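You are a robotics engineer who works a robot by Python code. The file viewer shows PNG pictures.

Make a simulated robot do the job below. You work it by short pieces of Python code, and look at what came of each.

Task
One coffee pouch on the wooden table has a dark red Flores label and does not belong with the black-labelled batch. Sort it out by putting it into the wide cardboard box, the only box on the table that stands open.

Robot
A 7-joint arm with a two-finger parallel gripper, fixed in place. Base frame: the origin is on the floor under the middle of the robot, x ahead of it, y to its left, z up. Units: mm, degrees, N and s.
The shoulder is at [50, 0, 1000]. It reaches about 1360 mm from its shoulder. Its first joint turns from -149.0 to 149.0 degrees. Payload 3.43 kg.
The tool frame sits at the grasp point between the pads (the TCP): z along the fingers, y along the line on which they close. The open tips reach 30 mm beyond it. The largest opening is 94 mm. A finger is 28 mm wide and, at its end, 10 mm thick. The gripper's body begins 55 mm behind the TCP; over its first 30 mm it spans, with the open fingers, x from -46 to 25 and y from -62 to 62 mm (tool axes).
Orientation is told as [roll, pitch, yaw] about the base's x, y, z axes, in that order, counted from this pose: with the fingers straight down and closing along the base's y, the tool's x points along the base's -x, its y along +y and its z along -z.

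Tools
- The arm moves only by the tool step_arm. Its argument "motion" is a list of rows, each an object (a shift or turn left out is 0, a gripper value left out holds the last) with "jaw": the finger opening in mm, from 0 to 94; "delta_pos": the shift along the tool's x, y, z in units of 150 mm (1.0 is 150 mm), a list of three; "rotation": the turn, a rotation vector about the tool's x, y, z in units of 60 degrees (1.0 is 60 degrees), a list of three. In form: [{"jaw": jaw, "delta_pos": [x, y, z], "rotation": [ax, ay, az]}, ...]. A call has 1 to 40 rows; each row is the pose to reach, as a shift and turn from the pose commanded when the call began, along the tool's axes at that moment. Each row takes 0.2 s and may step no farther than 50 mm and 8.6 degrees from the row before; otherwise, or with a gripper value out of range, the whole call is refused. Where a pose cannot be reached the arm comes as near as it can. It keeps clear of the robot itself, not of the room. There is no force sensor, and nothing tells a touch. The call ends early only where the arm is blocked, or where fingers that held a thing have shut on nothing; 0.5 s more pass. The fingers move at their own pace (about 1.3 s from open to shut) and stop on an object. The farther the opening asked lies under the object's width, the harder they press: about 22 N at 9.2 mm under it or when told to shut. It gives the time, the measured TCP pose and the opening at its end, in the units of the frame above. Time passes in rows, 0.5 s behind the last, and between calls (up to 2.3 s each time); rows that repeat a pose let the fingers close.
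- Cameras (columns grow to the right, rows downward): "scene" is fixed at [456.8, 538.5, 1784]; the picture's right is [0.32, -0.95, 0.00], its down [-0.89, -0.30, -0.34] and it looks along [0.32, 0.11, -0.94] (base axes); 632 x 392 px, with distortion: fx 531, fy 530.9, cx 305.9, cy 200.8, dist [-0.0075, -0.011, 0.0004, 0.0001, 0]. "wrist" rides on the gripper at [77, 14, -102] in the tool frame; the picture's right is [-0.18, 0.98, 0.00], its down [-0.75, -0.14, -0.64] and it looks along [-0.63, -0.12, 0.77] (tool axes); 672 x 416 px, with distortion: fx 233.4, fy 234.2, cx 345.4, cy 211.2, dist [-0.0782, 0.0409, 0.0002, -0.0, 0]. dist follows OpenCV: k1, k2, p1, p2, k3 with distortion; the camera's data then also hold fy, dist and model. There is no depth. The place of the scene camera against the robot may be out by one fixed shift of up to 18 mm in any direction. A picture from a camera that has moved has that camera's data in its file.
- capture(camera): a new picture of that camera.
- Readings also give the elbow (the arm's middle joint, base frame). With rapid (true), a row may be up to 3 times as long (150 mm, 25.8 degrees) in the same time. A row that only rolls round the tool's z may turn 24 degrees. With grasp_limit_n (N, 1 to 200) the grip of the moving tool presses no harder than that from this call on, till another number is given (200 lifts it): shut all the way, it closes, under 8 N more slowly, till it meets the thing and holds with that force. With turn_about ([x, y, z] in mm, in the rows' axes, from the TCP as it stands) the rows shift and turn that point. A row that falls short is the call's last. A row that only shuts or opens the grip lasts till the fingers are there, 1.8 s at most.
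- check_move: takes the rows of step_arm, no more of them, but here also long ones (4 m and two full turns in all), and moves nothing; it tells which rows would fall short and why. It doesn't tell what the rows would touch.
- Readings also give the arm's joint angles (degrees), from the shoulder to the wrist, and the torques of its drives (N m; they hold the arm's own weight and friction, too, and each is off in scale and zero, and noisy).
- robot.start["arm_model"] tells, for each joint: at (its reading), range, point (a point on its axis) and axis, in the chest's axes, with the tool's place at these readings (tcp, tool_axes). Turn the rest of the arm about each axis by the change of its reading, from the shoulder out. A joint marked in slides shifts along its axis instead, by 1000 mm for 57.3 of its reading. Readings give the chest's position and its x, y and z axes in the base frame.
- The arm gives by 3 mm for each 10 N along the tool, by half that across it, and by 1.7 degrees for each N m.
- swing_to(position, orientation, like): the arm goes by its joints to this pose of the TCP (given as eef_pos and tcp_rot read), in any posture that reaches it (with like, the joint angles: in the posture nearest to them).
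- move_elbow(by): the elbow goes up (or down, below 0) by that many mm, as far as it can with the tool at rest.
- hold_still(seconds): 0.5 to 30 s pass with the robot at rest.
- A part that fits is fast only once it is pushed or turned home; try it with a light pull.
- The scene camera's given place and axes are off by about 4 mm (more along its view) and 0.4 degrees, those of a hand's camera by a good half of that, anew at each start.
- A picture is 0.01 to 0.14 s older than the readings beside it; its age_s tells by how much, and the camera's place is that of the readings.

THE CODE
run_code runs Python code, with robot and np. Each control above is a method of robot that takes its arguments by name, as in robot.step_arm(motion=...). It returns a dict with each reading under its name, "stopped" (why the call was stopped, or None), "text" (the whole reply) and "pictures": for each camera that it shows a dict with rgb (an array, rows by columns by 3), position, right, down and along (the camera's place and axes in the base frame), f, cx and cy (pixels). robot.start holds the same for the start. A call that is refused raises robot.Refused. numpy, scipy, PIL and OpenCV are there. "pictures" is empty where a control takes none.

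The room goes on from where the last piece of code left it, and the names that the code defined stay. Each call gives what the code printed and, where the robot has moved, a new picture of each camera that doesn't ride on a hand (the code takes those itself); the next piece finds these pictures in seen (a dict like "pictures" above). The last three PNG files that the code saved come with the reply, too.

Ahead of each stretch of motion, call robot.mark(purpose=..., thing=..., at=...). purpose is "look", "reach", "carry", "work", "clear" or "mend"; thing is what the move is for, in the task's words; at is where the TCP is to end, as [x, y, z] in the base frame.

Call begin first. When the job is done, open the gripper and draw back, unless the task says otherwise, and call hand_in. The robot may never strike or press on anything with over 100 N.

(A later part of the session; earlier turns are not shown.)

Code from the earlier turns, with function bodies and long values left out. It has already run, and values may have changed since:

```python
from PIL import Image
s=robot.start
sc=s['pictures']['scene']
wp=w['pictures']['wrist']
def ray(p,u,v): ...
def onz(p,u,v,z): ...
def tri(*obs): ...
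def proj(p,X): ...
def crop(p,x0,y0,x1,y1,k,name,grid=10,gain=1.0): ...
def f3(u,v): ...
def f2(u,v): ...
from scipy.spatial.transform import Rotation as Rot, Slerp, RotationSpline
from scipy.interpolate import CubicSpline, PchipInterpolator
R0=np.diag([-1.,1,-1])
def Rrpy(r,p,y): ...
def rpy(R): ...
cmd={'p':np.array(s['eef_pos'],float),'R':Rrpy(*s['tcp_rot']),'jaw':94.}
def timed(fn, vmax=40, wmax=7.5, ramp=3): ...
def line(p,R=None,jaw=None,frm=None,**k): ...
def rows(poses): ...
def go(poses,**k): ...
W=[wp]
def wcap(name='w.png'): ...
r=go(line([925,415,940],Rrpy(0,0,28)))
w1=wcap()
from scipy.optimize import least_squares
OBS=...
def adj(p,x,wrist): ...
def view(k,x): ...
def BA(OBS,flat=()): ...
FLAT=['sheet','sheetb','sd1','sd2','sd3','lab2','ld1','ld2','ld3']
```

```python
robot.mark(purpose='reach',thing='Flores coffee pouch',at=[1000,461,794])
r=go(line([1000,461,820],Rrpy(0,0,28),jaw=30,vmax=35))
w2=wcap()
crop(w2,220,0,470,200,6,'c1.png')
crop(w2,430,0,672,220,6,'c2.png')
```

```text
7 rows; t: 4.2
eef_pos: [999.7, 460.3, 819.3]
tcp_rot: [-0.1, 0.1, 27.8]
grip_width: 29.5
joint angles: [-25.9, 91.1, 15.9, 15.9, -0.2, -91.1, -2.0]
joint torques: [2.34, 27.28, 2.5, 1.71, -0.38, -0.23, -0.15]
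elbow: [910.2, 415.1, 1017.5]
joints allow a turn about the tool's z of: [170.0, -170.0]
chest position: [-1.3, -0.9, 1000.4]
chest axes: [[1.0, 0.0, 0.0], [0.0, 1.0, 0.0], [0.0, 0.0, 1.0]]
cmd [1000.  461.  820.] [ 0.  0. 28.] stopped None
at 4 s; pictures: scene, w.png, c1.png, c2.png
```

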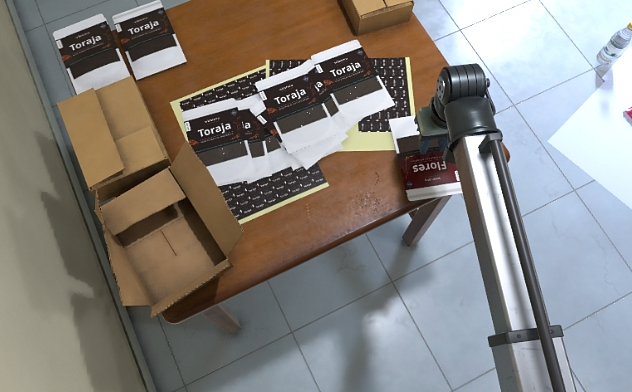

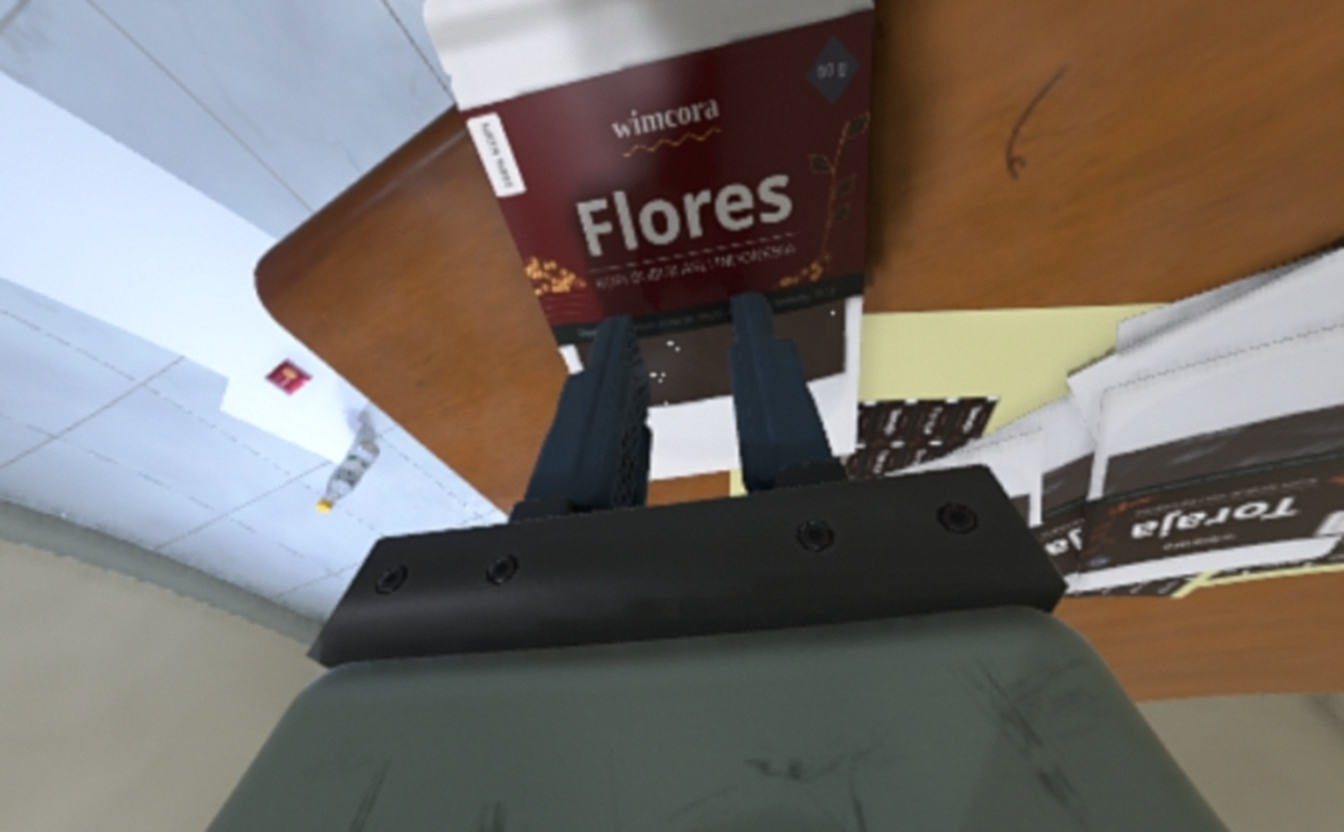

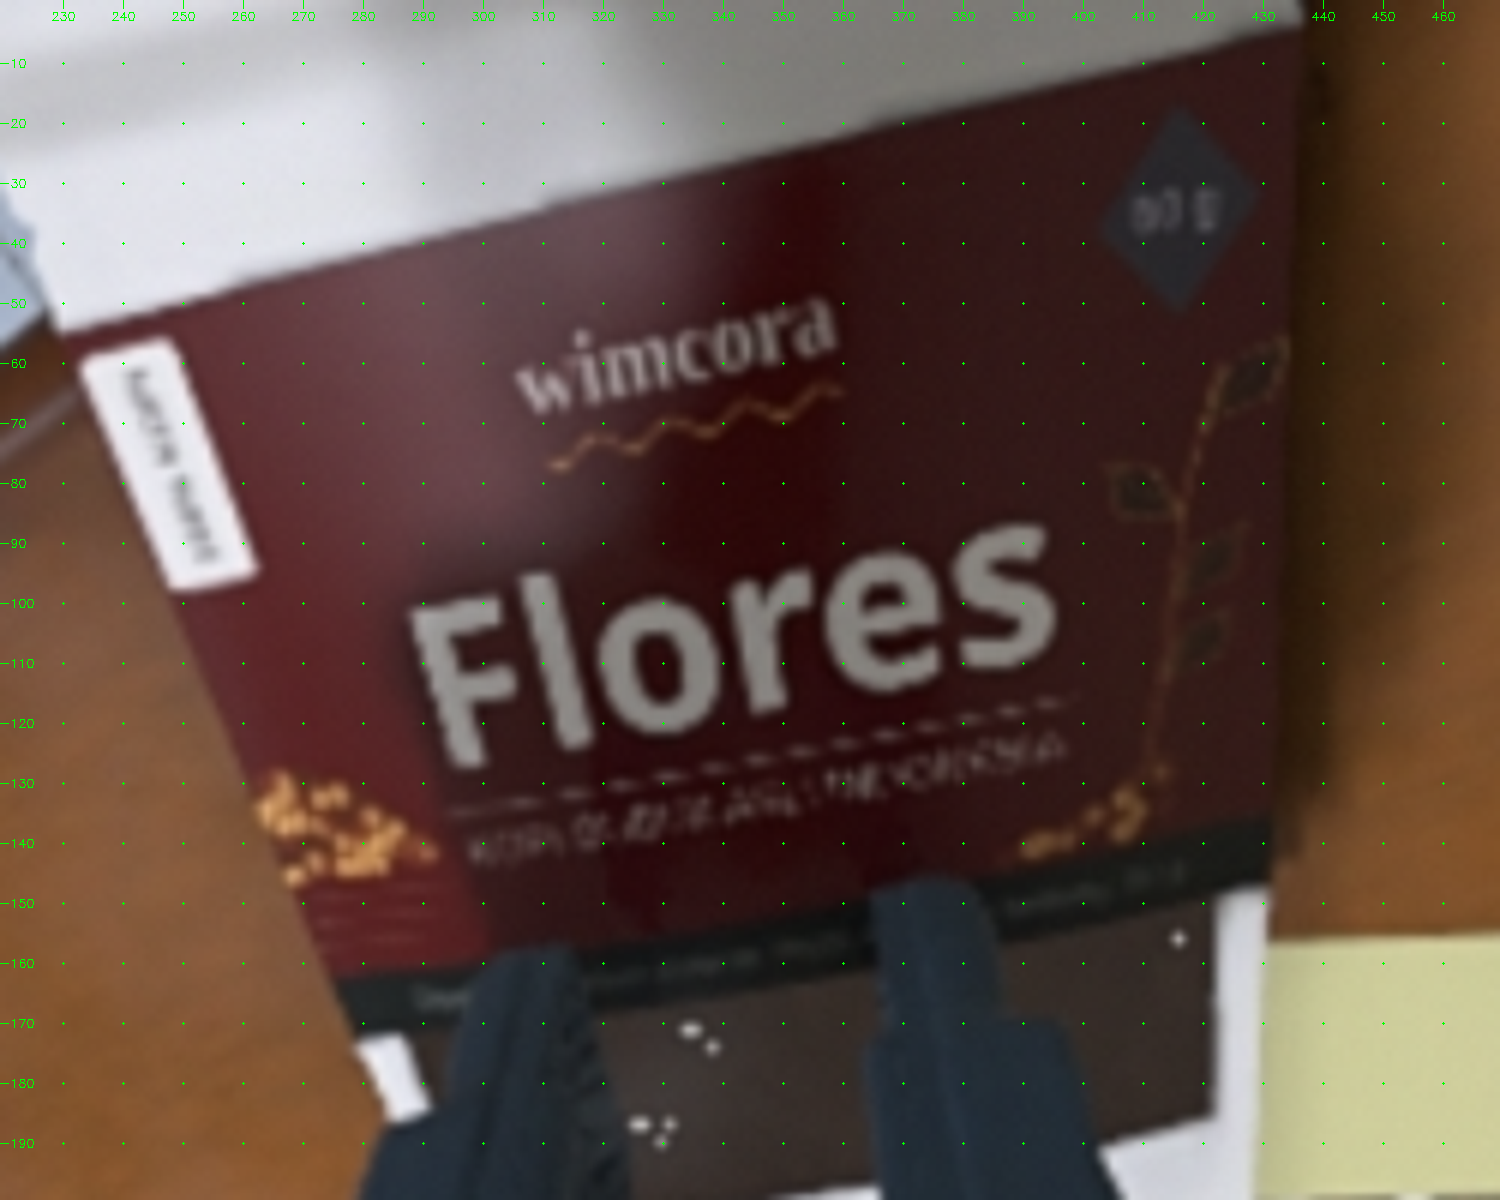

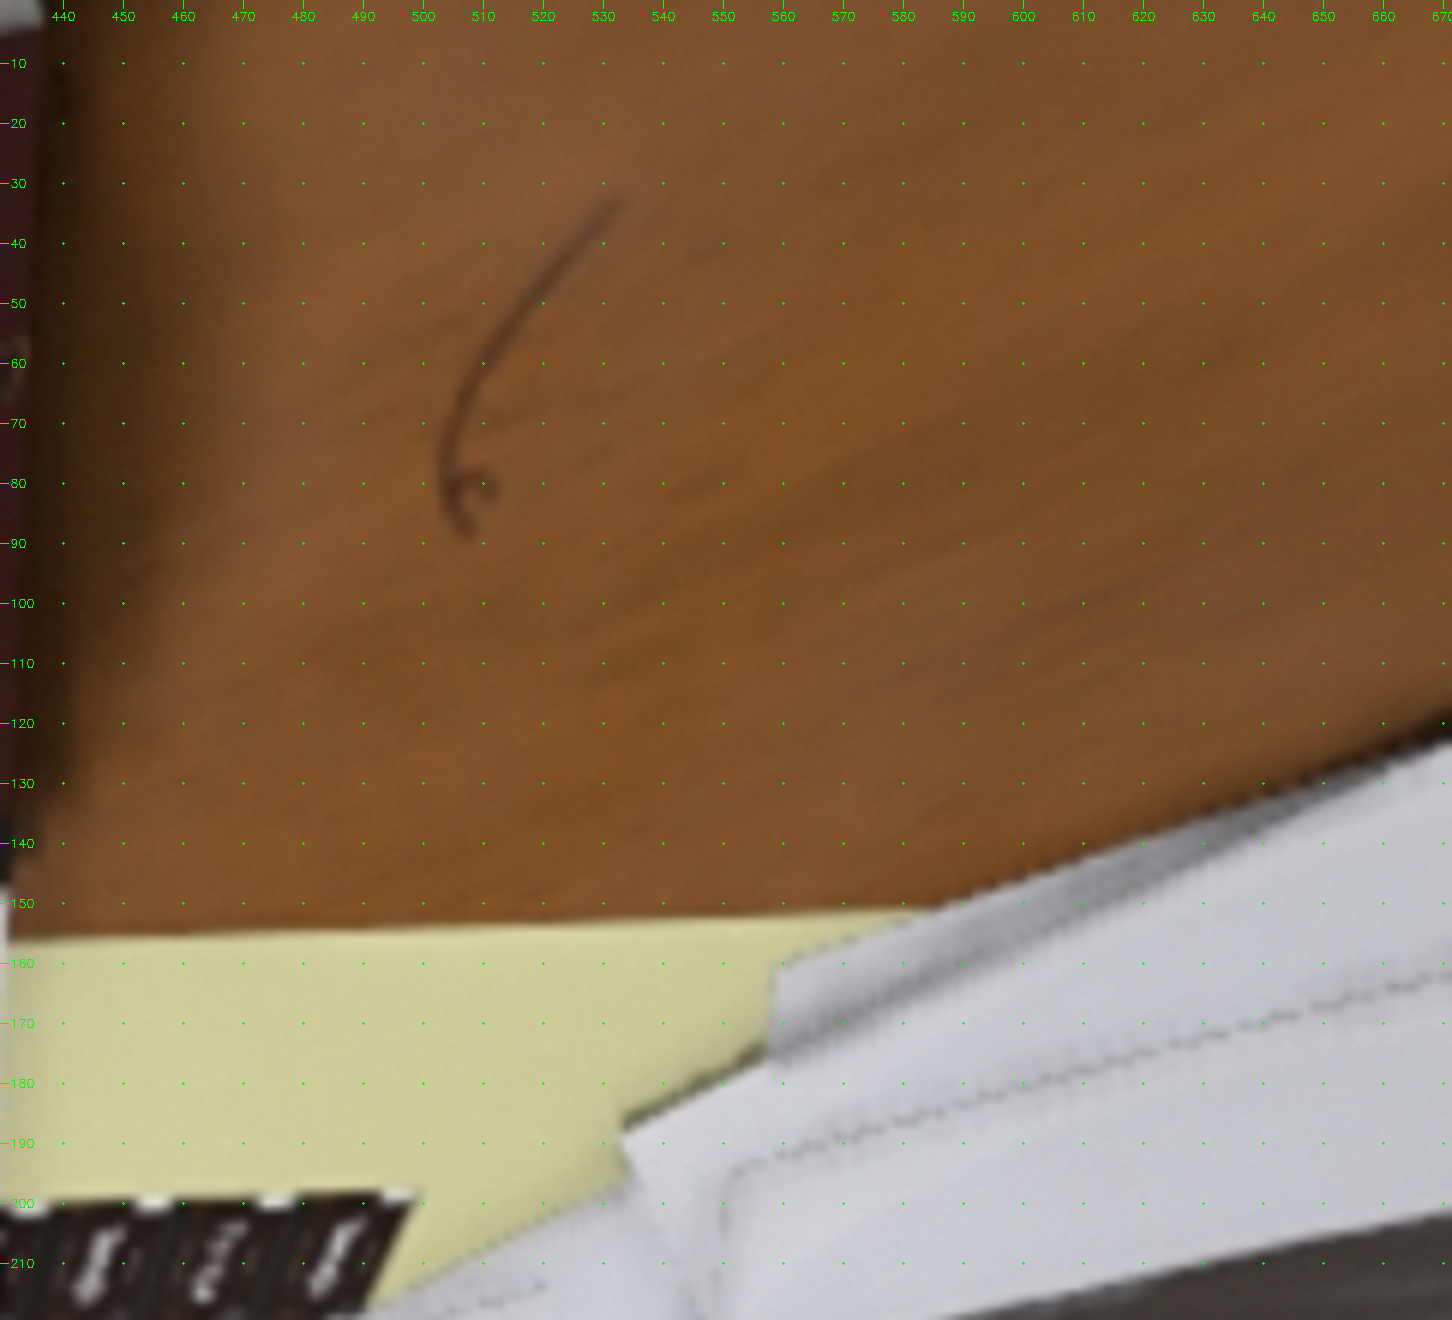

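```python
for k in ('dot1','dot2'): OBS.pop(k)
OBS['labL'][2]=(436.5,3.8);OBS['blue'][2]=(416,34.5);OBS['bandL'][2]=(431,147.3);OBS['bandR'][2]=(278.3,173)
OBS['winL'][2]=(422,185.7);OBS['lab2'][2]=(499,197.5);OBS['ld1'][2]=(434,201);OBS['ld2'][2]=(455,200)
OBS['labR']={'s':(462,180.5),1:(305.5,125),2:(229,55)}
OBS['tag']={'s':(454,170.5),1:(319.3,142.3),2:(262.7,95.3)}
OBS['Fb']={'s':(443.5,160.7),1:(336.3,158),2:(297.5,127.3)}
OBS['Ft']={'s':(446,168.5),1:(331.8,145.2),2:(287.8,101)}
OBS['o']={'s':(433,166),1:(353.5,149.8),2:(329.3,110.3)}
OBS['rb']={'s':(426.5,163),1:(362.3,153.7),2:(347.2,118.2)}
OBS['e']={0:(482,171.5),1:(373,147),2:(366.5,103)}
OBS['s']={0:(488.5,167.7),1:(383,144.7),2:(387,99)}
OBS['scr']={'s':(376,172.5),1:(444,135.5),2:(505.5,82)}
FLAT.append('scr')
cx_,P=BA(OBS,FLAT)
S=view('s',cx_)
for z in (738,750):
  print(z,[ (onz(S,*a,z)[:2].sum().round(1)) for a in [(370,224),(463.5,184.5),(500,167.5),(259,283),(185,320)]],[ (onz(view(1,cx_),*a,z)[:2].sum().round(1)) for a in [(430,47),(485,20),(285,129),(385,72)]])
```

```text
cam [ -4.54 -10.78   6.76   0.19  -0.12  -0.07   0.03   2.82   2.29  -0.48
   0.15  -0.01] table 750.9 2.1 rms 0.46626924513254003
NL [886.7 469.8 756.7] [1.3 1.2 2.6]
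NR [941.8 365.6 762.9] [3.  1.5 8.2]
labL [908.9 482.7 758.3] [1.1 1.1 2.1]
bandL [982.5 522.3 758.1] [1.4 1.4 2.5]
bandR [1041.6  415.3  755.1] [2.6 1.3 4. ]
FL [1053.7  560.6  760.7] [2.  1.7 2.8]
FR [1114.9  455.4  756.9] [3.5 1.6 4.4]
blue [923.9 478.7 757.7] [1.1 1.1 2.2]
winL [1014.9  532.1  759.8] [1.7 1.6 2.7]
winR [1066.   436.9  759.2] [3.5 1.5 5. ]
sheet [869.4 635.2 750.8] [1.2 1.3 2.1]
sheetb [876.3 642.6 750.9] [1.2 1.3 2.1]
sd1 [870.3 672.  750.9] [1.2 1.4 2.1]
sd2 [851.5 691.7 751. ] [1.2 1.4 2.1]
sd3 [884.3 685.6 750.9] [1.2 1.5 2.1]
tor [1100.9  557.8  750.2] [2.6 1.8 3.5]
lab2 [1009.1  614.3  750.9] [1.4 1.5 2.1]
ld1 [1031.   556.7  750.9] [1.4 1.4 2.1]
ld2 [1024.2  575.2  750.9] [1.4 1.4 2.1]
ld3 [1049.6  583.7  750.9] [1.6 1.5 2.1]
ld4 [1088.4  556.   751. ] [2.5 1.8 3.4]
labR [966.5 375.8 756.7] [1.2 1.3 2.4]
tag [984.3 397.2 755.2] [1.4 1.3 2.9]
Fb [997.3 424.  759.4] [1.8 1.2 3.8]
Ft [983.1 414.  755.3] [1.4 1.2 3.2]
o [979.9 442.4 758. ] [1.5 1.2 3.6]
rb [981.8 455.8 757. ] [1.6 1.2 3.7]
e [967.2 464.7 760.7] [1.3 1.2 2.8]
s [961.1 476.8 759.1] [1.3 1.3 2.8]
scr [927.9 550.  750.9] [1.1 1.2 2.1]
738 [np.float64(1350.2), np.float64(1335.9), np.float64(1334.5), np.float64(1334.8), np.float64(1331.0)] [np.float64(1335.0), np.float64(1340.1), np.float64(1336.6), np.float64(1335.3)]
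750 [np.float64(1346.4), np.float64(1332.2), np.float64(1330.8), np.float64(1331.1), np.float64(1327.3)] [np.float64(1331.4), np.float64(1336.3), np.float64(1333.0), np.float64(1331.7)]
at 4 s; pictures: none, as the robot has not moved
```

```python
robot.mark(purpose='reach',thing='Flores coffee pouch',at=[1003,463,787.5])
r=go(line([1003,463,787.5],vmax=12))
w3=wcap()
```

```text
5 rows; t: 5.6
eef_pos: [1003.6, 460.9, 788.0]
tcp_rot: [-0.1, 0.1, 27.8]
grip_width: 29.1
joint angles: [-25.9, 89.4, 16.0, 16.0, -0.1, -89.4, -2.0]
joint torques: [2.54, 25.16, 1.53, 1.31, -0.34, -0.34, -0.15]
elbow: [914.6, 417.0, 989.7]
joints allow a turn about the tool's z of: [170.0, -170.0]
chest position: [-1.3, -0.9, 1000.4]
chest axes: [[1.0, 0.0, 0.0001], [0.0, 1.0, 0.0], [-0.0001, 0.0, 1.0]]
cmd [1003.   463.   787.5] [ 0.  0. 28.] stopped None
at 6 s; pictures: scene, w.png
```

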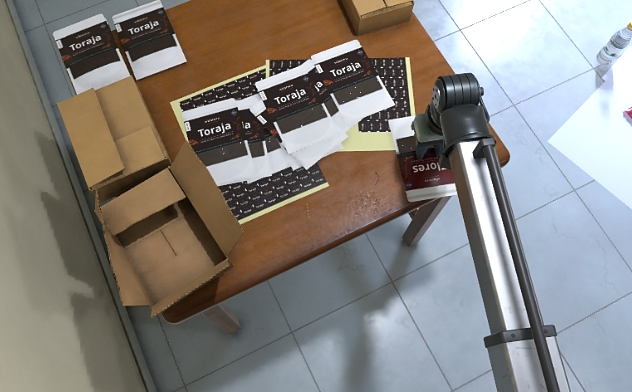

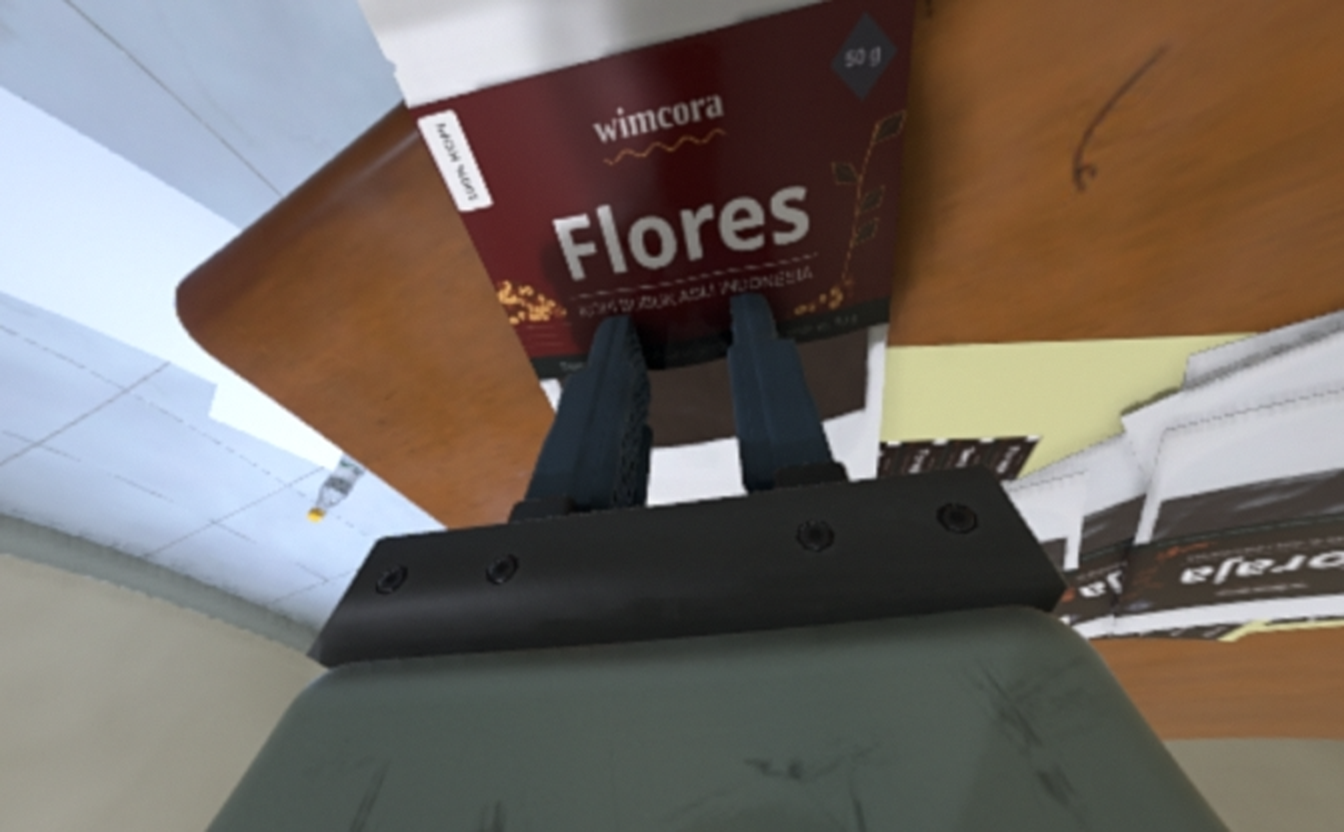

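```python
ax=np.array([np.cos(np.radians(28)),np.sin(np.radians(28)),0])
p0=cmd['p'].copy();Rc=cmd['R'].copy()
end=p0-54*ax+[0,0,-1.2]
robot.mark(purpose='work',thing='Flores coffee pouch',at=end.round(1).tolist())
r=go(timed(lambda u:(p0-54*ax*u+np.array([0,0,-1.2*min(1,u*25)]),Rc,30.),vmax=9))
w4=wcap()
```

```text
9 rows; t: 7.7
eef_pos: [955.7, 436.5, 787.2]
tcp_rot: [-0.1, 0.1, 27.8]
grip_width: 29.7
joint angles: [-25.8, 89.3, 14.5, 14.5, -0.1, -89.2, -2.1]
joint torques: [2.58, 24.38, 1.14, 0.72, -0.43, -0.51, -0.16]
elbow: [864.0, 396.2, 985.8]
joints allow a turn about the tool's z of: [170.0, -170.0]
chest position: [-1.3, -0.9, 1000.4]
chest axes: [[1.0, 0.0, 0.0], [0.0, 1.0, 0.0], [0.0, 0.0, 1.0]]
cmd [955.3 437.6 786.3] [ 0.  0. 28.] stopped None
at 8 s; pictures: scene, w.png
```

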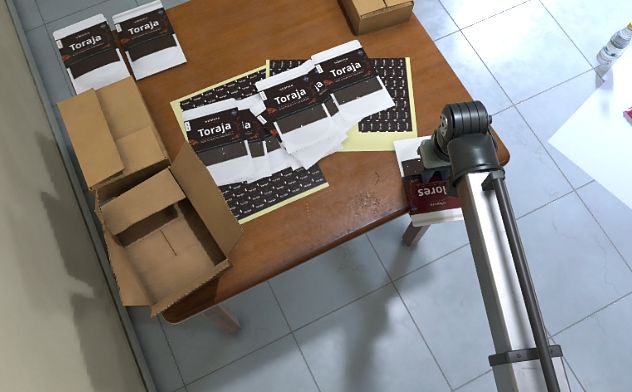

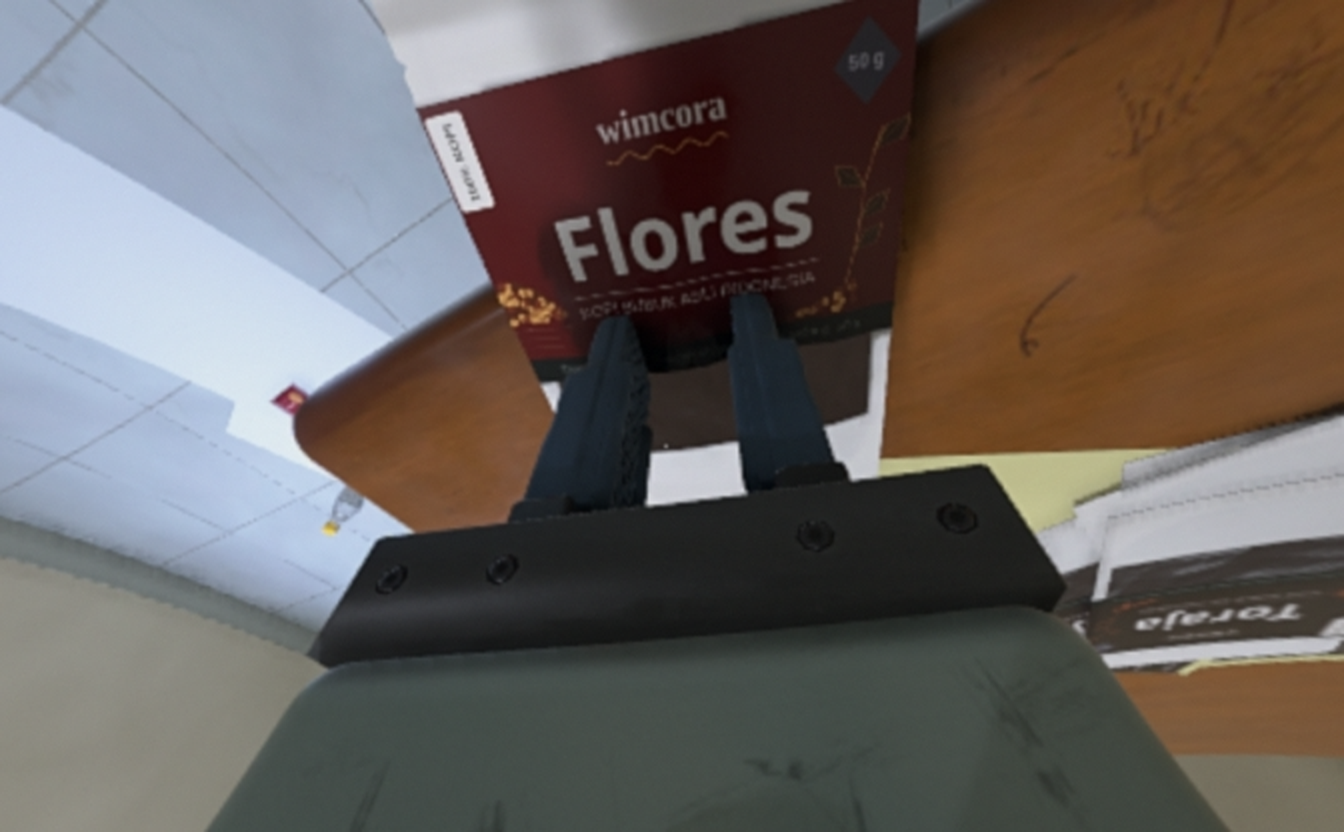

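```python
sc1=seen['scene']
crop(sc1,370,125,520,240,8,'c1.png')
def azim(p): return np.degrees(np.arctan2(p[1]+0.9,p[0]-48.7))
def Rt(az,pitch,roll): return Rot.from_euler('ZY',[az,-pitch],degrees=True).as_matrix()@R0@Rot.from_euler('z',roll,degrees=True).as_matrix()
def hand_pts(jaw):
    pts=[]
    for sy in(-1,1):
        for x in(-14,0,14):
            for z in (30,15,0,-15,-30,-45):
                pts+=[(x,sy*jaw/2,z),(x,sy*(jaw/2+(10 if z>=15 else 17)),z)]
    for x in np.linspace(-46,25,5):
        for y in np.linspace(-62,62,7):
            for z in(-55,-85): pts.append((x,y,z))
    for a in np.radians(np.arange(0,360,30)):
        for z in(-110,-140,-170,-200,-240): pts.append((55*np.cos(a),55*np.sin(a),z))
    for dx in(-25,25):
        for dy in(-25,25):
            for dz in(-25,15): pts.append((77+dx,14+dy,-102+dz))
    return np.array(pts,float)
E=np.array([866.5,391.7,755.])
pA=cmd['p'].copy();pB=E-52*ax
fs=PchipInterpolator([0,.08,.35,.7,.85,1],[0,.01,.35,.92,.99,1])
fz=PchipInterpolator([0,.1,.3,.55,.75,1],[pA[2],pA[2]+14,pA[2]+24,pA[2]+18,pA[2]-2,755])
roll0=-(28-azim(pA))
def trans(u):
    p=pA+(pB-pA)*fs(u);p[2]=fz(u)
    v=max(0,(u-.05)/.95)
    return p,Rt(azim(p),90*v,roll0+(-90-roll0)*v),(30. if u<.1 else 50.)
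T=timed(trans,vmax=30,wmax=8,ramp=2)
print(np.abs(trans(0)[1]-cmd['R']).max(),len(T))
for p,R,j in T:
    Q=p+hand_pts(j)@R.T;sq=(Q-E)@ax
    print(p.round(0),np.hypot(np.maximum(-sq,0),np.maximum(Q[:,2]-760,0)).min().round(0))
print(robot.check_move(motion=rows(T))['text'])
```

```text
2.220446049250313e-16 17
[954. 437. 796.] 6.0
[951. 435. 802.] 10.0
[942. 431. 806.] 12.0
[930. 425. 809.] 13.0
[917. 418. 810.] 12.0
[905. 411. 810.] 9.0
[891. 404. 809.] 5.0
[875. 396. 807.] 2.0
[860. 388. 804.] 6.0
[846. 380. 800.] 12.0
[835. 375. 794.] 18.0
[829. 372. 787.] 22.0
[824. 369. 780.] 25.0
[822. 368. 773.] 26.0
[821. 368. 766.] 24.0
[821. 367. 759.] 23.0
[821. 367. 755.] 21.0
every row is in reach
at 8 s; pictures: scene, c1.png
```

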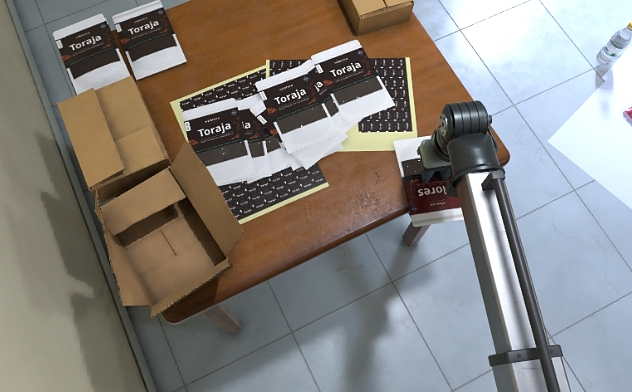

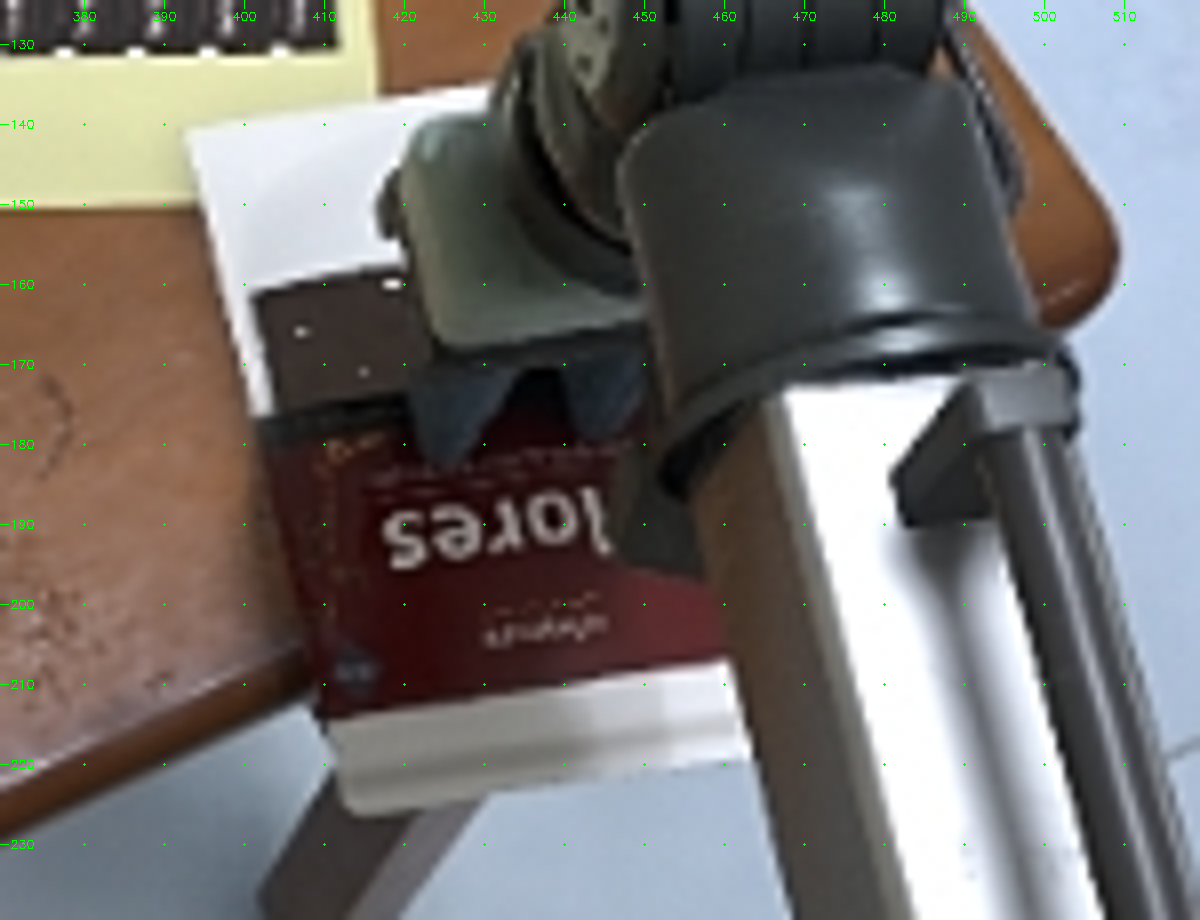

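```python
fz=PchipInterpolator([0,.1,.35,.55,.78,1],[pA[2],pA[2]+16,pA[2]+40,pA[2]+32,pA[2],755])
T=timed(trans,vmax=25,wmax=8,ramp=2)
print([float(np.hypot(np.maximum(-((p+hand_pts(j)@R.T)-E)@ax,0),np.maximum((p+hand_pts(j)@R.T)[:,2]-760,0)).min().round(0)) for p,R,j in T])
robot.mark(purpose='reach',thing='Flores coffee pouch',at=(E+14*ax).round(1).tolist())
r=go(T)
w5=wcap()
crop(w5,230,20,470,220,6,'c1.png',gain=1.3)
```

```text
[6.0, 12.0, 18.0, 23.0, 26.0, 26.0, 23.0, 19.0, 15.0, 18.0, 21.0, 23.0, 23.0, 25.0, 26.0, 24.0, 22.0, 21.0]
18 rows; t: 11.8
eef_pos: [819.0, 367.0, 754.7]
tcp_rot: [-90.0, 0.3, 115.4]
grip_width: 49.3
joint angles: [-25.5, 69.4, 5.6, 5.6, 0.6, 20.7, -90.9]
joint torques: [2.53, 18.33, -13.33, -8.44, -0.43, 1.16, -0.1]
elbow: [556.3, 240.8, 790.6]
joints allow a turn about the tool's z of: [260.0, -80.0]
chest position: [-1.3, -0.9, 1000.4]
chest axes: [[1.0, 0.0, 0.0], [0.0, 1.0, 0.0], [0.0, 0.0, 1.0]]
cmd [820.6 367.3 755. ] [-90.    0.  115.5] stopped None
at 12 s; pictures: scene, w.png, c1.png
```

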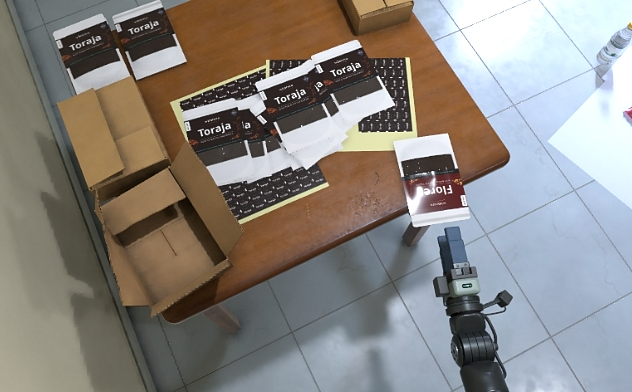

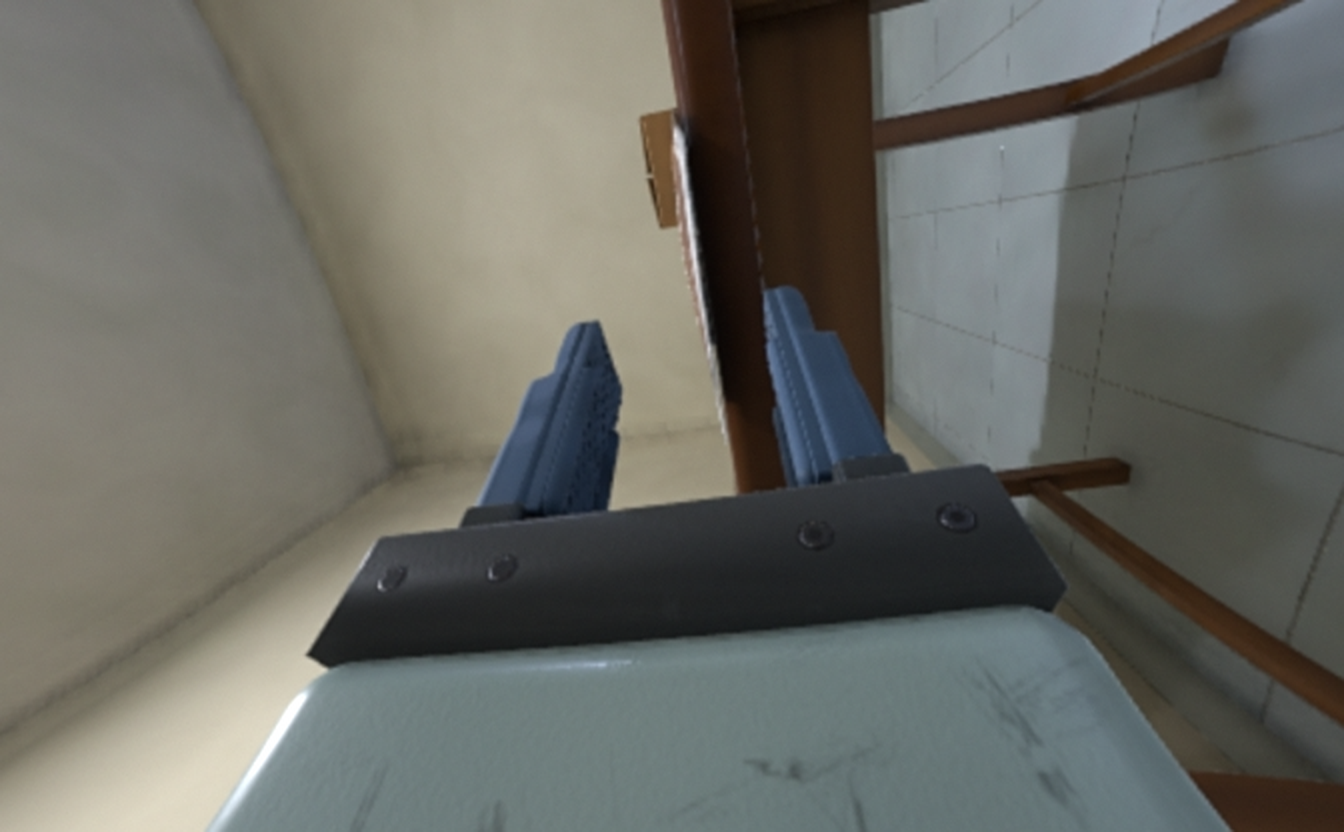

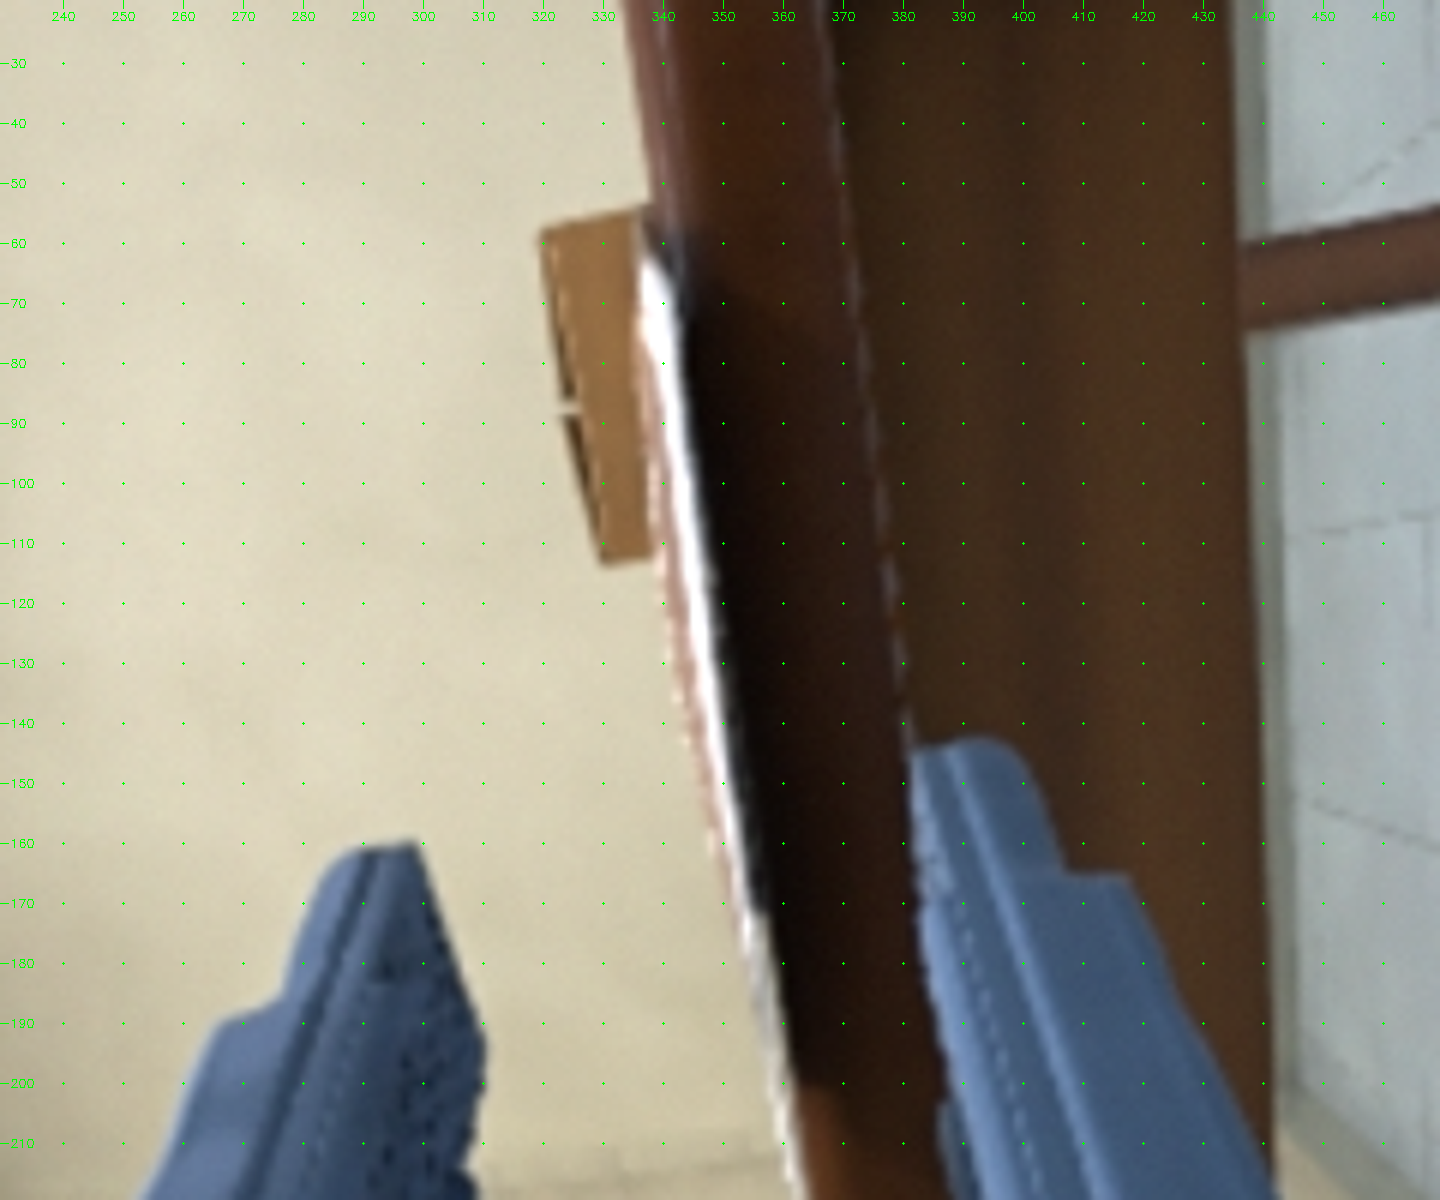

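```python
sc2=seen['scene']
crop(sc2,380,125,530,305,7,'c1.png')
V=adj(w5,cx_,True)
def onplane(p,u,v,n,c):
    o,d=ray(p,u,v);return o+d*(c-o@n)/(d@n)
for uv in [(342,68),(346,100),(350,130),(355.5,165),(361.5,205)]:
    print('pouch edge',onplane(V,*uv,ax,E@ax).round(1),onplane(w5,*uv,ax,E@ax).round(1))
nt=np.array([1,1,0.])
for uv in [(334,25),(338,50)]: print('table top',onplane(V,*uv,nt,1345).round(1),onplane(w5,*uv,nt,1345).round(1))
for uv in [(371,55),(379,125)]: print('table bottom',onplane(V,*uv,nt,1343).round(1))
for uv in [(337.5,100),(341.5,130)]: print('pouch top',onplane(V,*uv,ax,E@ax+55).round(1))
pm=np.array(r['eef_pos']);Rm=Rrpy(*r['tcp_rot'])
print(proj(S,[pm+Rm@np.array(q) for q in [(-14,-30,30),(14,-30,30),(-14,25,30)]]))
```

```text
pouch edge [891.6 344.5 747.6] [893.9 340.1 747.1]
pouch edge [883.1 360.5 748.4] [885.4 356.1 747.9]
pouch edge [873.9 377.7 749.1] [876.3 373.3 748.6]
pouch edge [861.4 401.3 749.4] [863.8 396.7 749. ]
pouch edge [843.8 434.5 750. ] [846.4 429.5 749.6]
table top [980.6 364.4 751.6] [984.9 360.1 751.2]
table top [967.4 377.6 751.5] [971.5 373.5 751.1]
table bottom [959.8 383.2 724. ]
table bottom [918.5 424.5 724.4]
pouch top [926.8 395.4 757.9]
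pouch top [914.5 418.5 759.4]
[[442.734 229.372]
 [456.784 227.794]
 [436.439 237.146]]
at 12 s; pictures: c1.png
```

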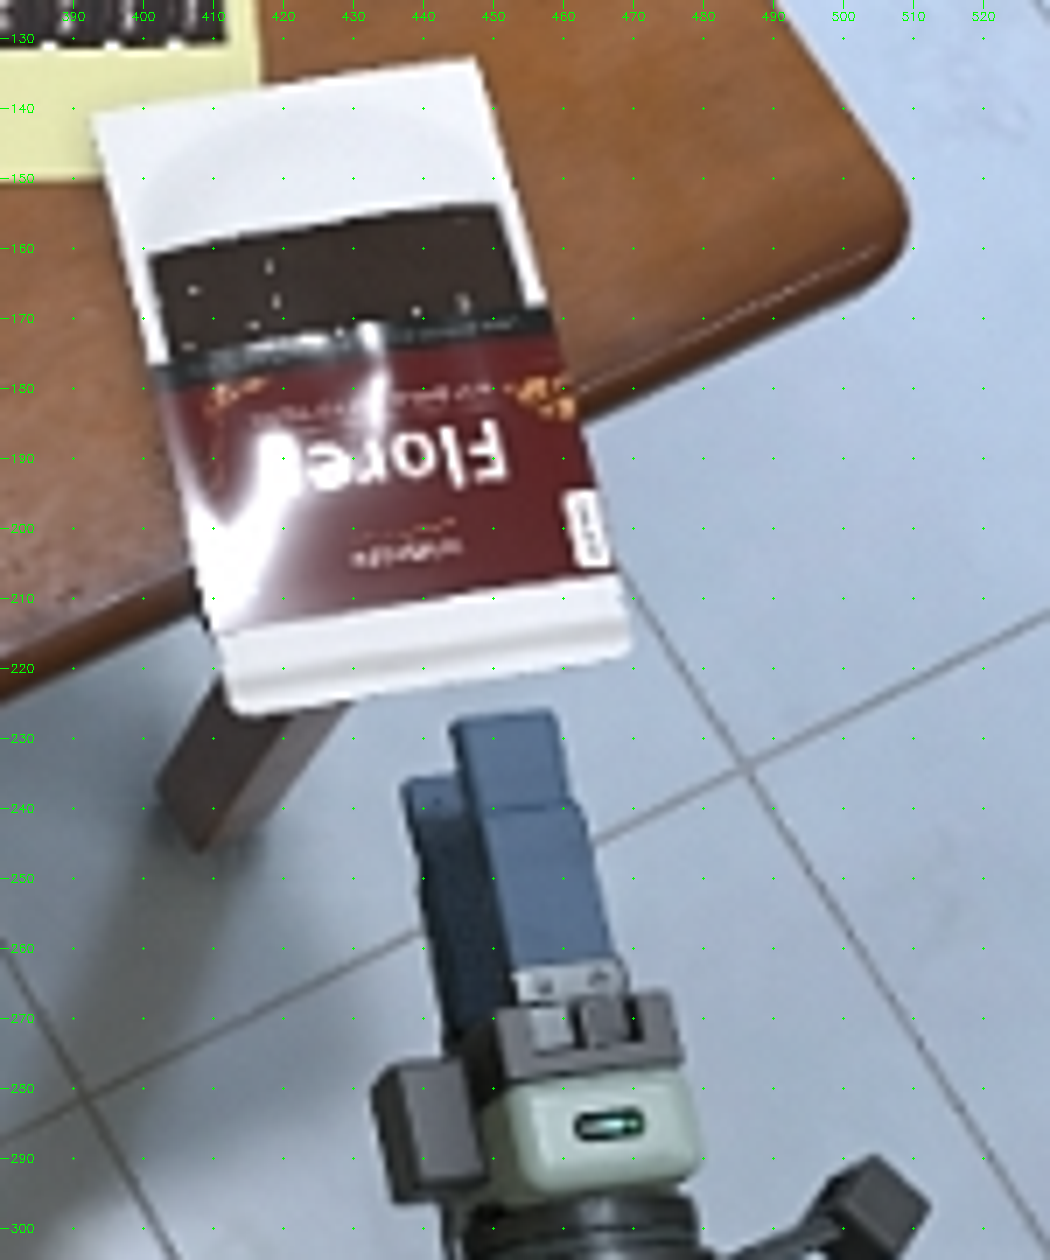

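```python
print([onz(S,*a,750).round(1) for a in [(412.5,227.3),(470,218),(392.5,141),(447.5,132.5)]])
G=E+18*ax;G[2]=753.5
robot.mark(purpose='reach',thing='Flores coffee pouch',at=G.round(1).tolist())
Rg=Rt(azim(G),90,-90)
T=line(G,Rg,jaw=36,vmax=18)
T.append((G,Rg,0.))
r=go(T)
w6=wcap()
```

```text
[array([837.4, 446.5, 750. ]), array([894.7, 340.4, 750. ]), array([1011.8,  537.6,  750. ]), array([1070.1,  430.2,  750. ])]
7 rows; t: 14.4
eef_pos: [881.8, 400.9, 752.3]
tcp_rot: [-90.0, 0.3, 115.8]
grip_width: 6.6
joint angles: [-25.6, 71.1, 7.6, 7.6, -0.7, 18.9, -89.7]
joint torques: [2.44, 19.94, -12.66, -8.21, -0.36, 1.28, -0.18]
elbow: [616.9, 270.5, 783.3]
joints allow a turn about the tool's z of: [260.0, -80.0]
chest position: [-1.3, -0.9, 1000.4]
chest axes: [[1.0, 0.0, 0.0], [0.0, 1.0, 0.0], [0.0, 0.0, 1.0]]
cmd [882.4 400.2 753.5] [-90.   -0.  115.7] stopped None
at 15 s; pictures: scene, w.png
```

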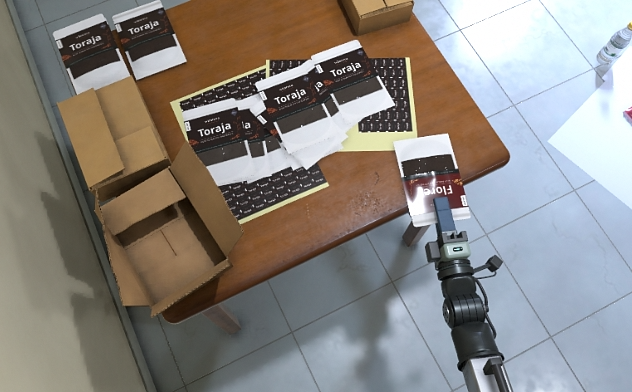

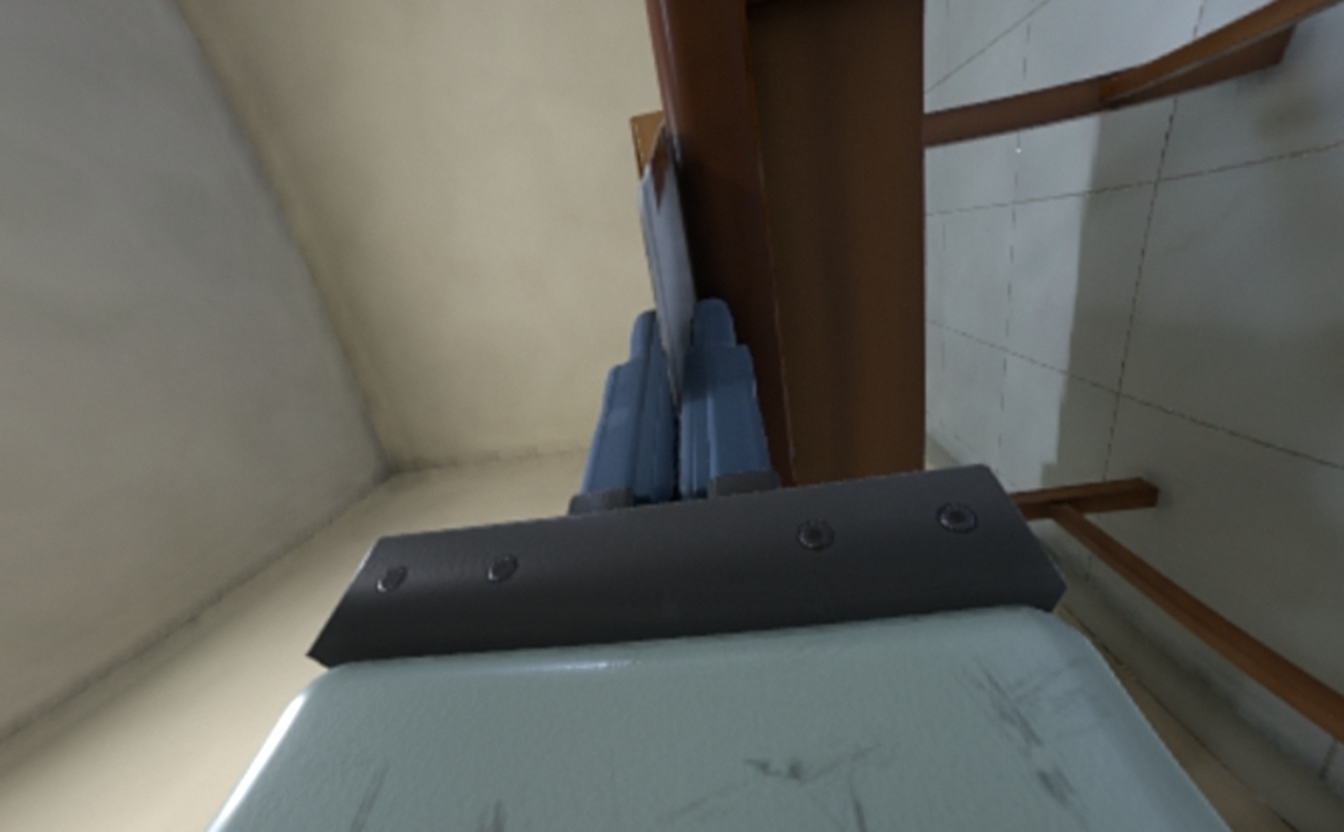

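```python
rim=[(168.5,166.5),(226,258),(150,305.5),(94,210)]
fc=(onz(S,160,229.5,754)+onz(S,175.5,255,754))/2
print('floor centre',fc,np.linalg.norm(onz(S,160,229.5,754)-onz(S,175.5,255,754)))
for z in range(790,860,10):
    Q=np.array([onz(S,*a,z) for a in rim]);print(z,Q.mean(0).round(1),[round(np.linalg.norm(Q[i]-Q[i-1])) for i in range(4)],Q[:,:2].round(0).tolist())
zr=815
Q=np.array([onz(S,*a,zr) for a in rim])
bl=(Q[0]-Q[1]+Q[3]-Q[2]);bl/=np.linalg.norm(bl);bw=np.cross([0,0,1],bl);bc=Q.mean(0)
print('yaw',np.degrees(np.arctan2(bl[1],bl[0])),'az',azim(bc))
def inbox(X): return np.array([(X-bc)@bl,(X-bc)@bw,X[2]]).round(0)
print([inbox(q) for q in Q])
for n,uv,i,nn in [('Rfar',(185.5,139.5),0,bl),('Rnear',(243,231),1,bl),('Lnear',(122,305),2,bl),('Lfar',(96,190),3,bl),('Nright',(232,265),1,bw),('Nleft',(151,317),2,bw),('Fright',(185.5,197),0,bw)]:
    print(n,[(inbox(onz(S,*uv,z)).tolist(),round(np.linalg.norm(onz(S,*uv,z)-Q[i]))) for z in (790,815,860,880,900)])
print('wall',[onz(S,*a,0).round(0) for a in [(42,105),(157,385)]])
avg=dict(sc);avg['rgb']=((sc['rgb'].astype(float)+sc1['rgb']+sc2['rgb']+seen['scene']['rgb'])/4)
crop(avg,80,130,255,330,7,'c1.png',gain=1.4)
```

```text
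floor centre [647.308 902.83  754.   ] 63.878542174243805
790 [652.2 913.3 790. ] [168, 229, 164, 228] [[788.0, 954.0], [648.0, 772.0], [519.0, 872.0], [654.0, 1055.0]]
800 [650.3 909.6 800. ] [166, 227, 162, 226] [[785.0, 950.0], [647.0, 770.0], [518.0, 869.0], [652.0, 1050.0]]
810 [648.5 905.9 810. ] [165, 225, 160, 224] [[781.0, 946.0], [645.0, 767.0], [518.0, 865.0], [650.0, 1045.0]]
820 [646.6 902.2 820. ] [163, 222, 159, 221] [[778.0, 942.0], [643.0, 765.0], [517.0, 862.0], [648.0, 1040.0]]
830 [644.7 898.5 830. ] [161, 220, 157, 219] [[775.0, 937.0], [641.0, 763.0], [517.0, 859.0], [647.0, 1035.0]]
840 [642.9 894.8 840. ] [159, 218, 155, 217] [[772.0, 933.0], [639.0, 761.0], [516.0, 855.0], [645.0, 1030.0]]
850 [641.  891.1 850. ] [158, 215, 154, 214] [[768.0, 929.0], [637.0, 758.0], [516.0, 852.0], [643.0, 1025.0]]
yaw 53.067503626955244 az 56.5046990663447
[array([111., -82., 815.]), array([-112.,  -80.,  815.]), array([-110.,   80.,  815.]), array([112.,  82., 815.])]
Rfar [([158.0, -141.0, 790.0], 80), ([144.0, -139.0, 815.0], 66), ([119.0, -136.0, 860.0], 71), ([108.0, -135.0, 880.0], 84), ([97.0, -133.0, 900.0], 100)]
Rnear [([-78.0, -135.0, 790.0], 70), ([-86.0, -134.0, 815.0], 60), ([-100.0, -131.0, 860.0], 69), ([-106.0, -129.0, 880.0], 82), ([-113.0, -128.0, 900.0], 98)]
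Lnear [([-73.0, 126.0, 790.0], 65), ([-81.0, 121.0, 815.0], 51), ([-96.0, 112.0, 860.0], 58), ([-102.0, 109.0, 880.0], 72), ([-109.0, 105.0, 900.0], 89)]
Lfar [([161.0, 63.0, 790.0], 58), ([147.0, 60.0, 815.0], 41), ([122.0, 54.0, 860.0], 54), ([111.0, 51.0, 880.0], 72), ([99.0, 49.0, 900.0], 92)]
Nright [([-123.0, -82.0, 790.0], 27), ([-130.0, -82.0, 815.0], 18), ([-142.0, -82.0, 860.0], 54), ([-148.0, -81.0, 880.0], 74), ([-153.0, -81.0, 900.0], 94)]
Nleft [([-123.0, 92.0, 790.0], 31), ([-130.0, 88.0, 815.0], 21), ([-142.0, 81.0, 860.0], 55), ([-147.0, 77.0, 880.0], 75), ([-153.0, 74.0, 900.0], 95)]
Fright [([47.0, -78.0, 790.0], 69), ([36.0, -78.0, 815.0], 75), ([16.0, -77.0, 860.0], 105), ([7.0, -77.0, 880.0], 123), ([-2.0, -77.0, 900.0], 142)]
wall [array([1122., 1844.,    0.]), array([ 338., 1005.,    0.])]
at 15 s; pictures: c1.png
```

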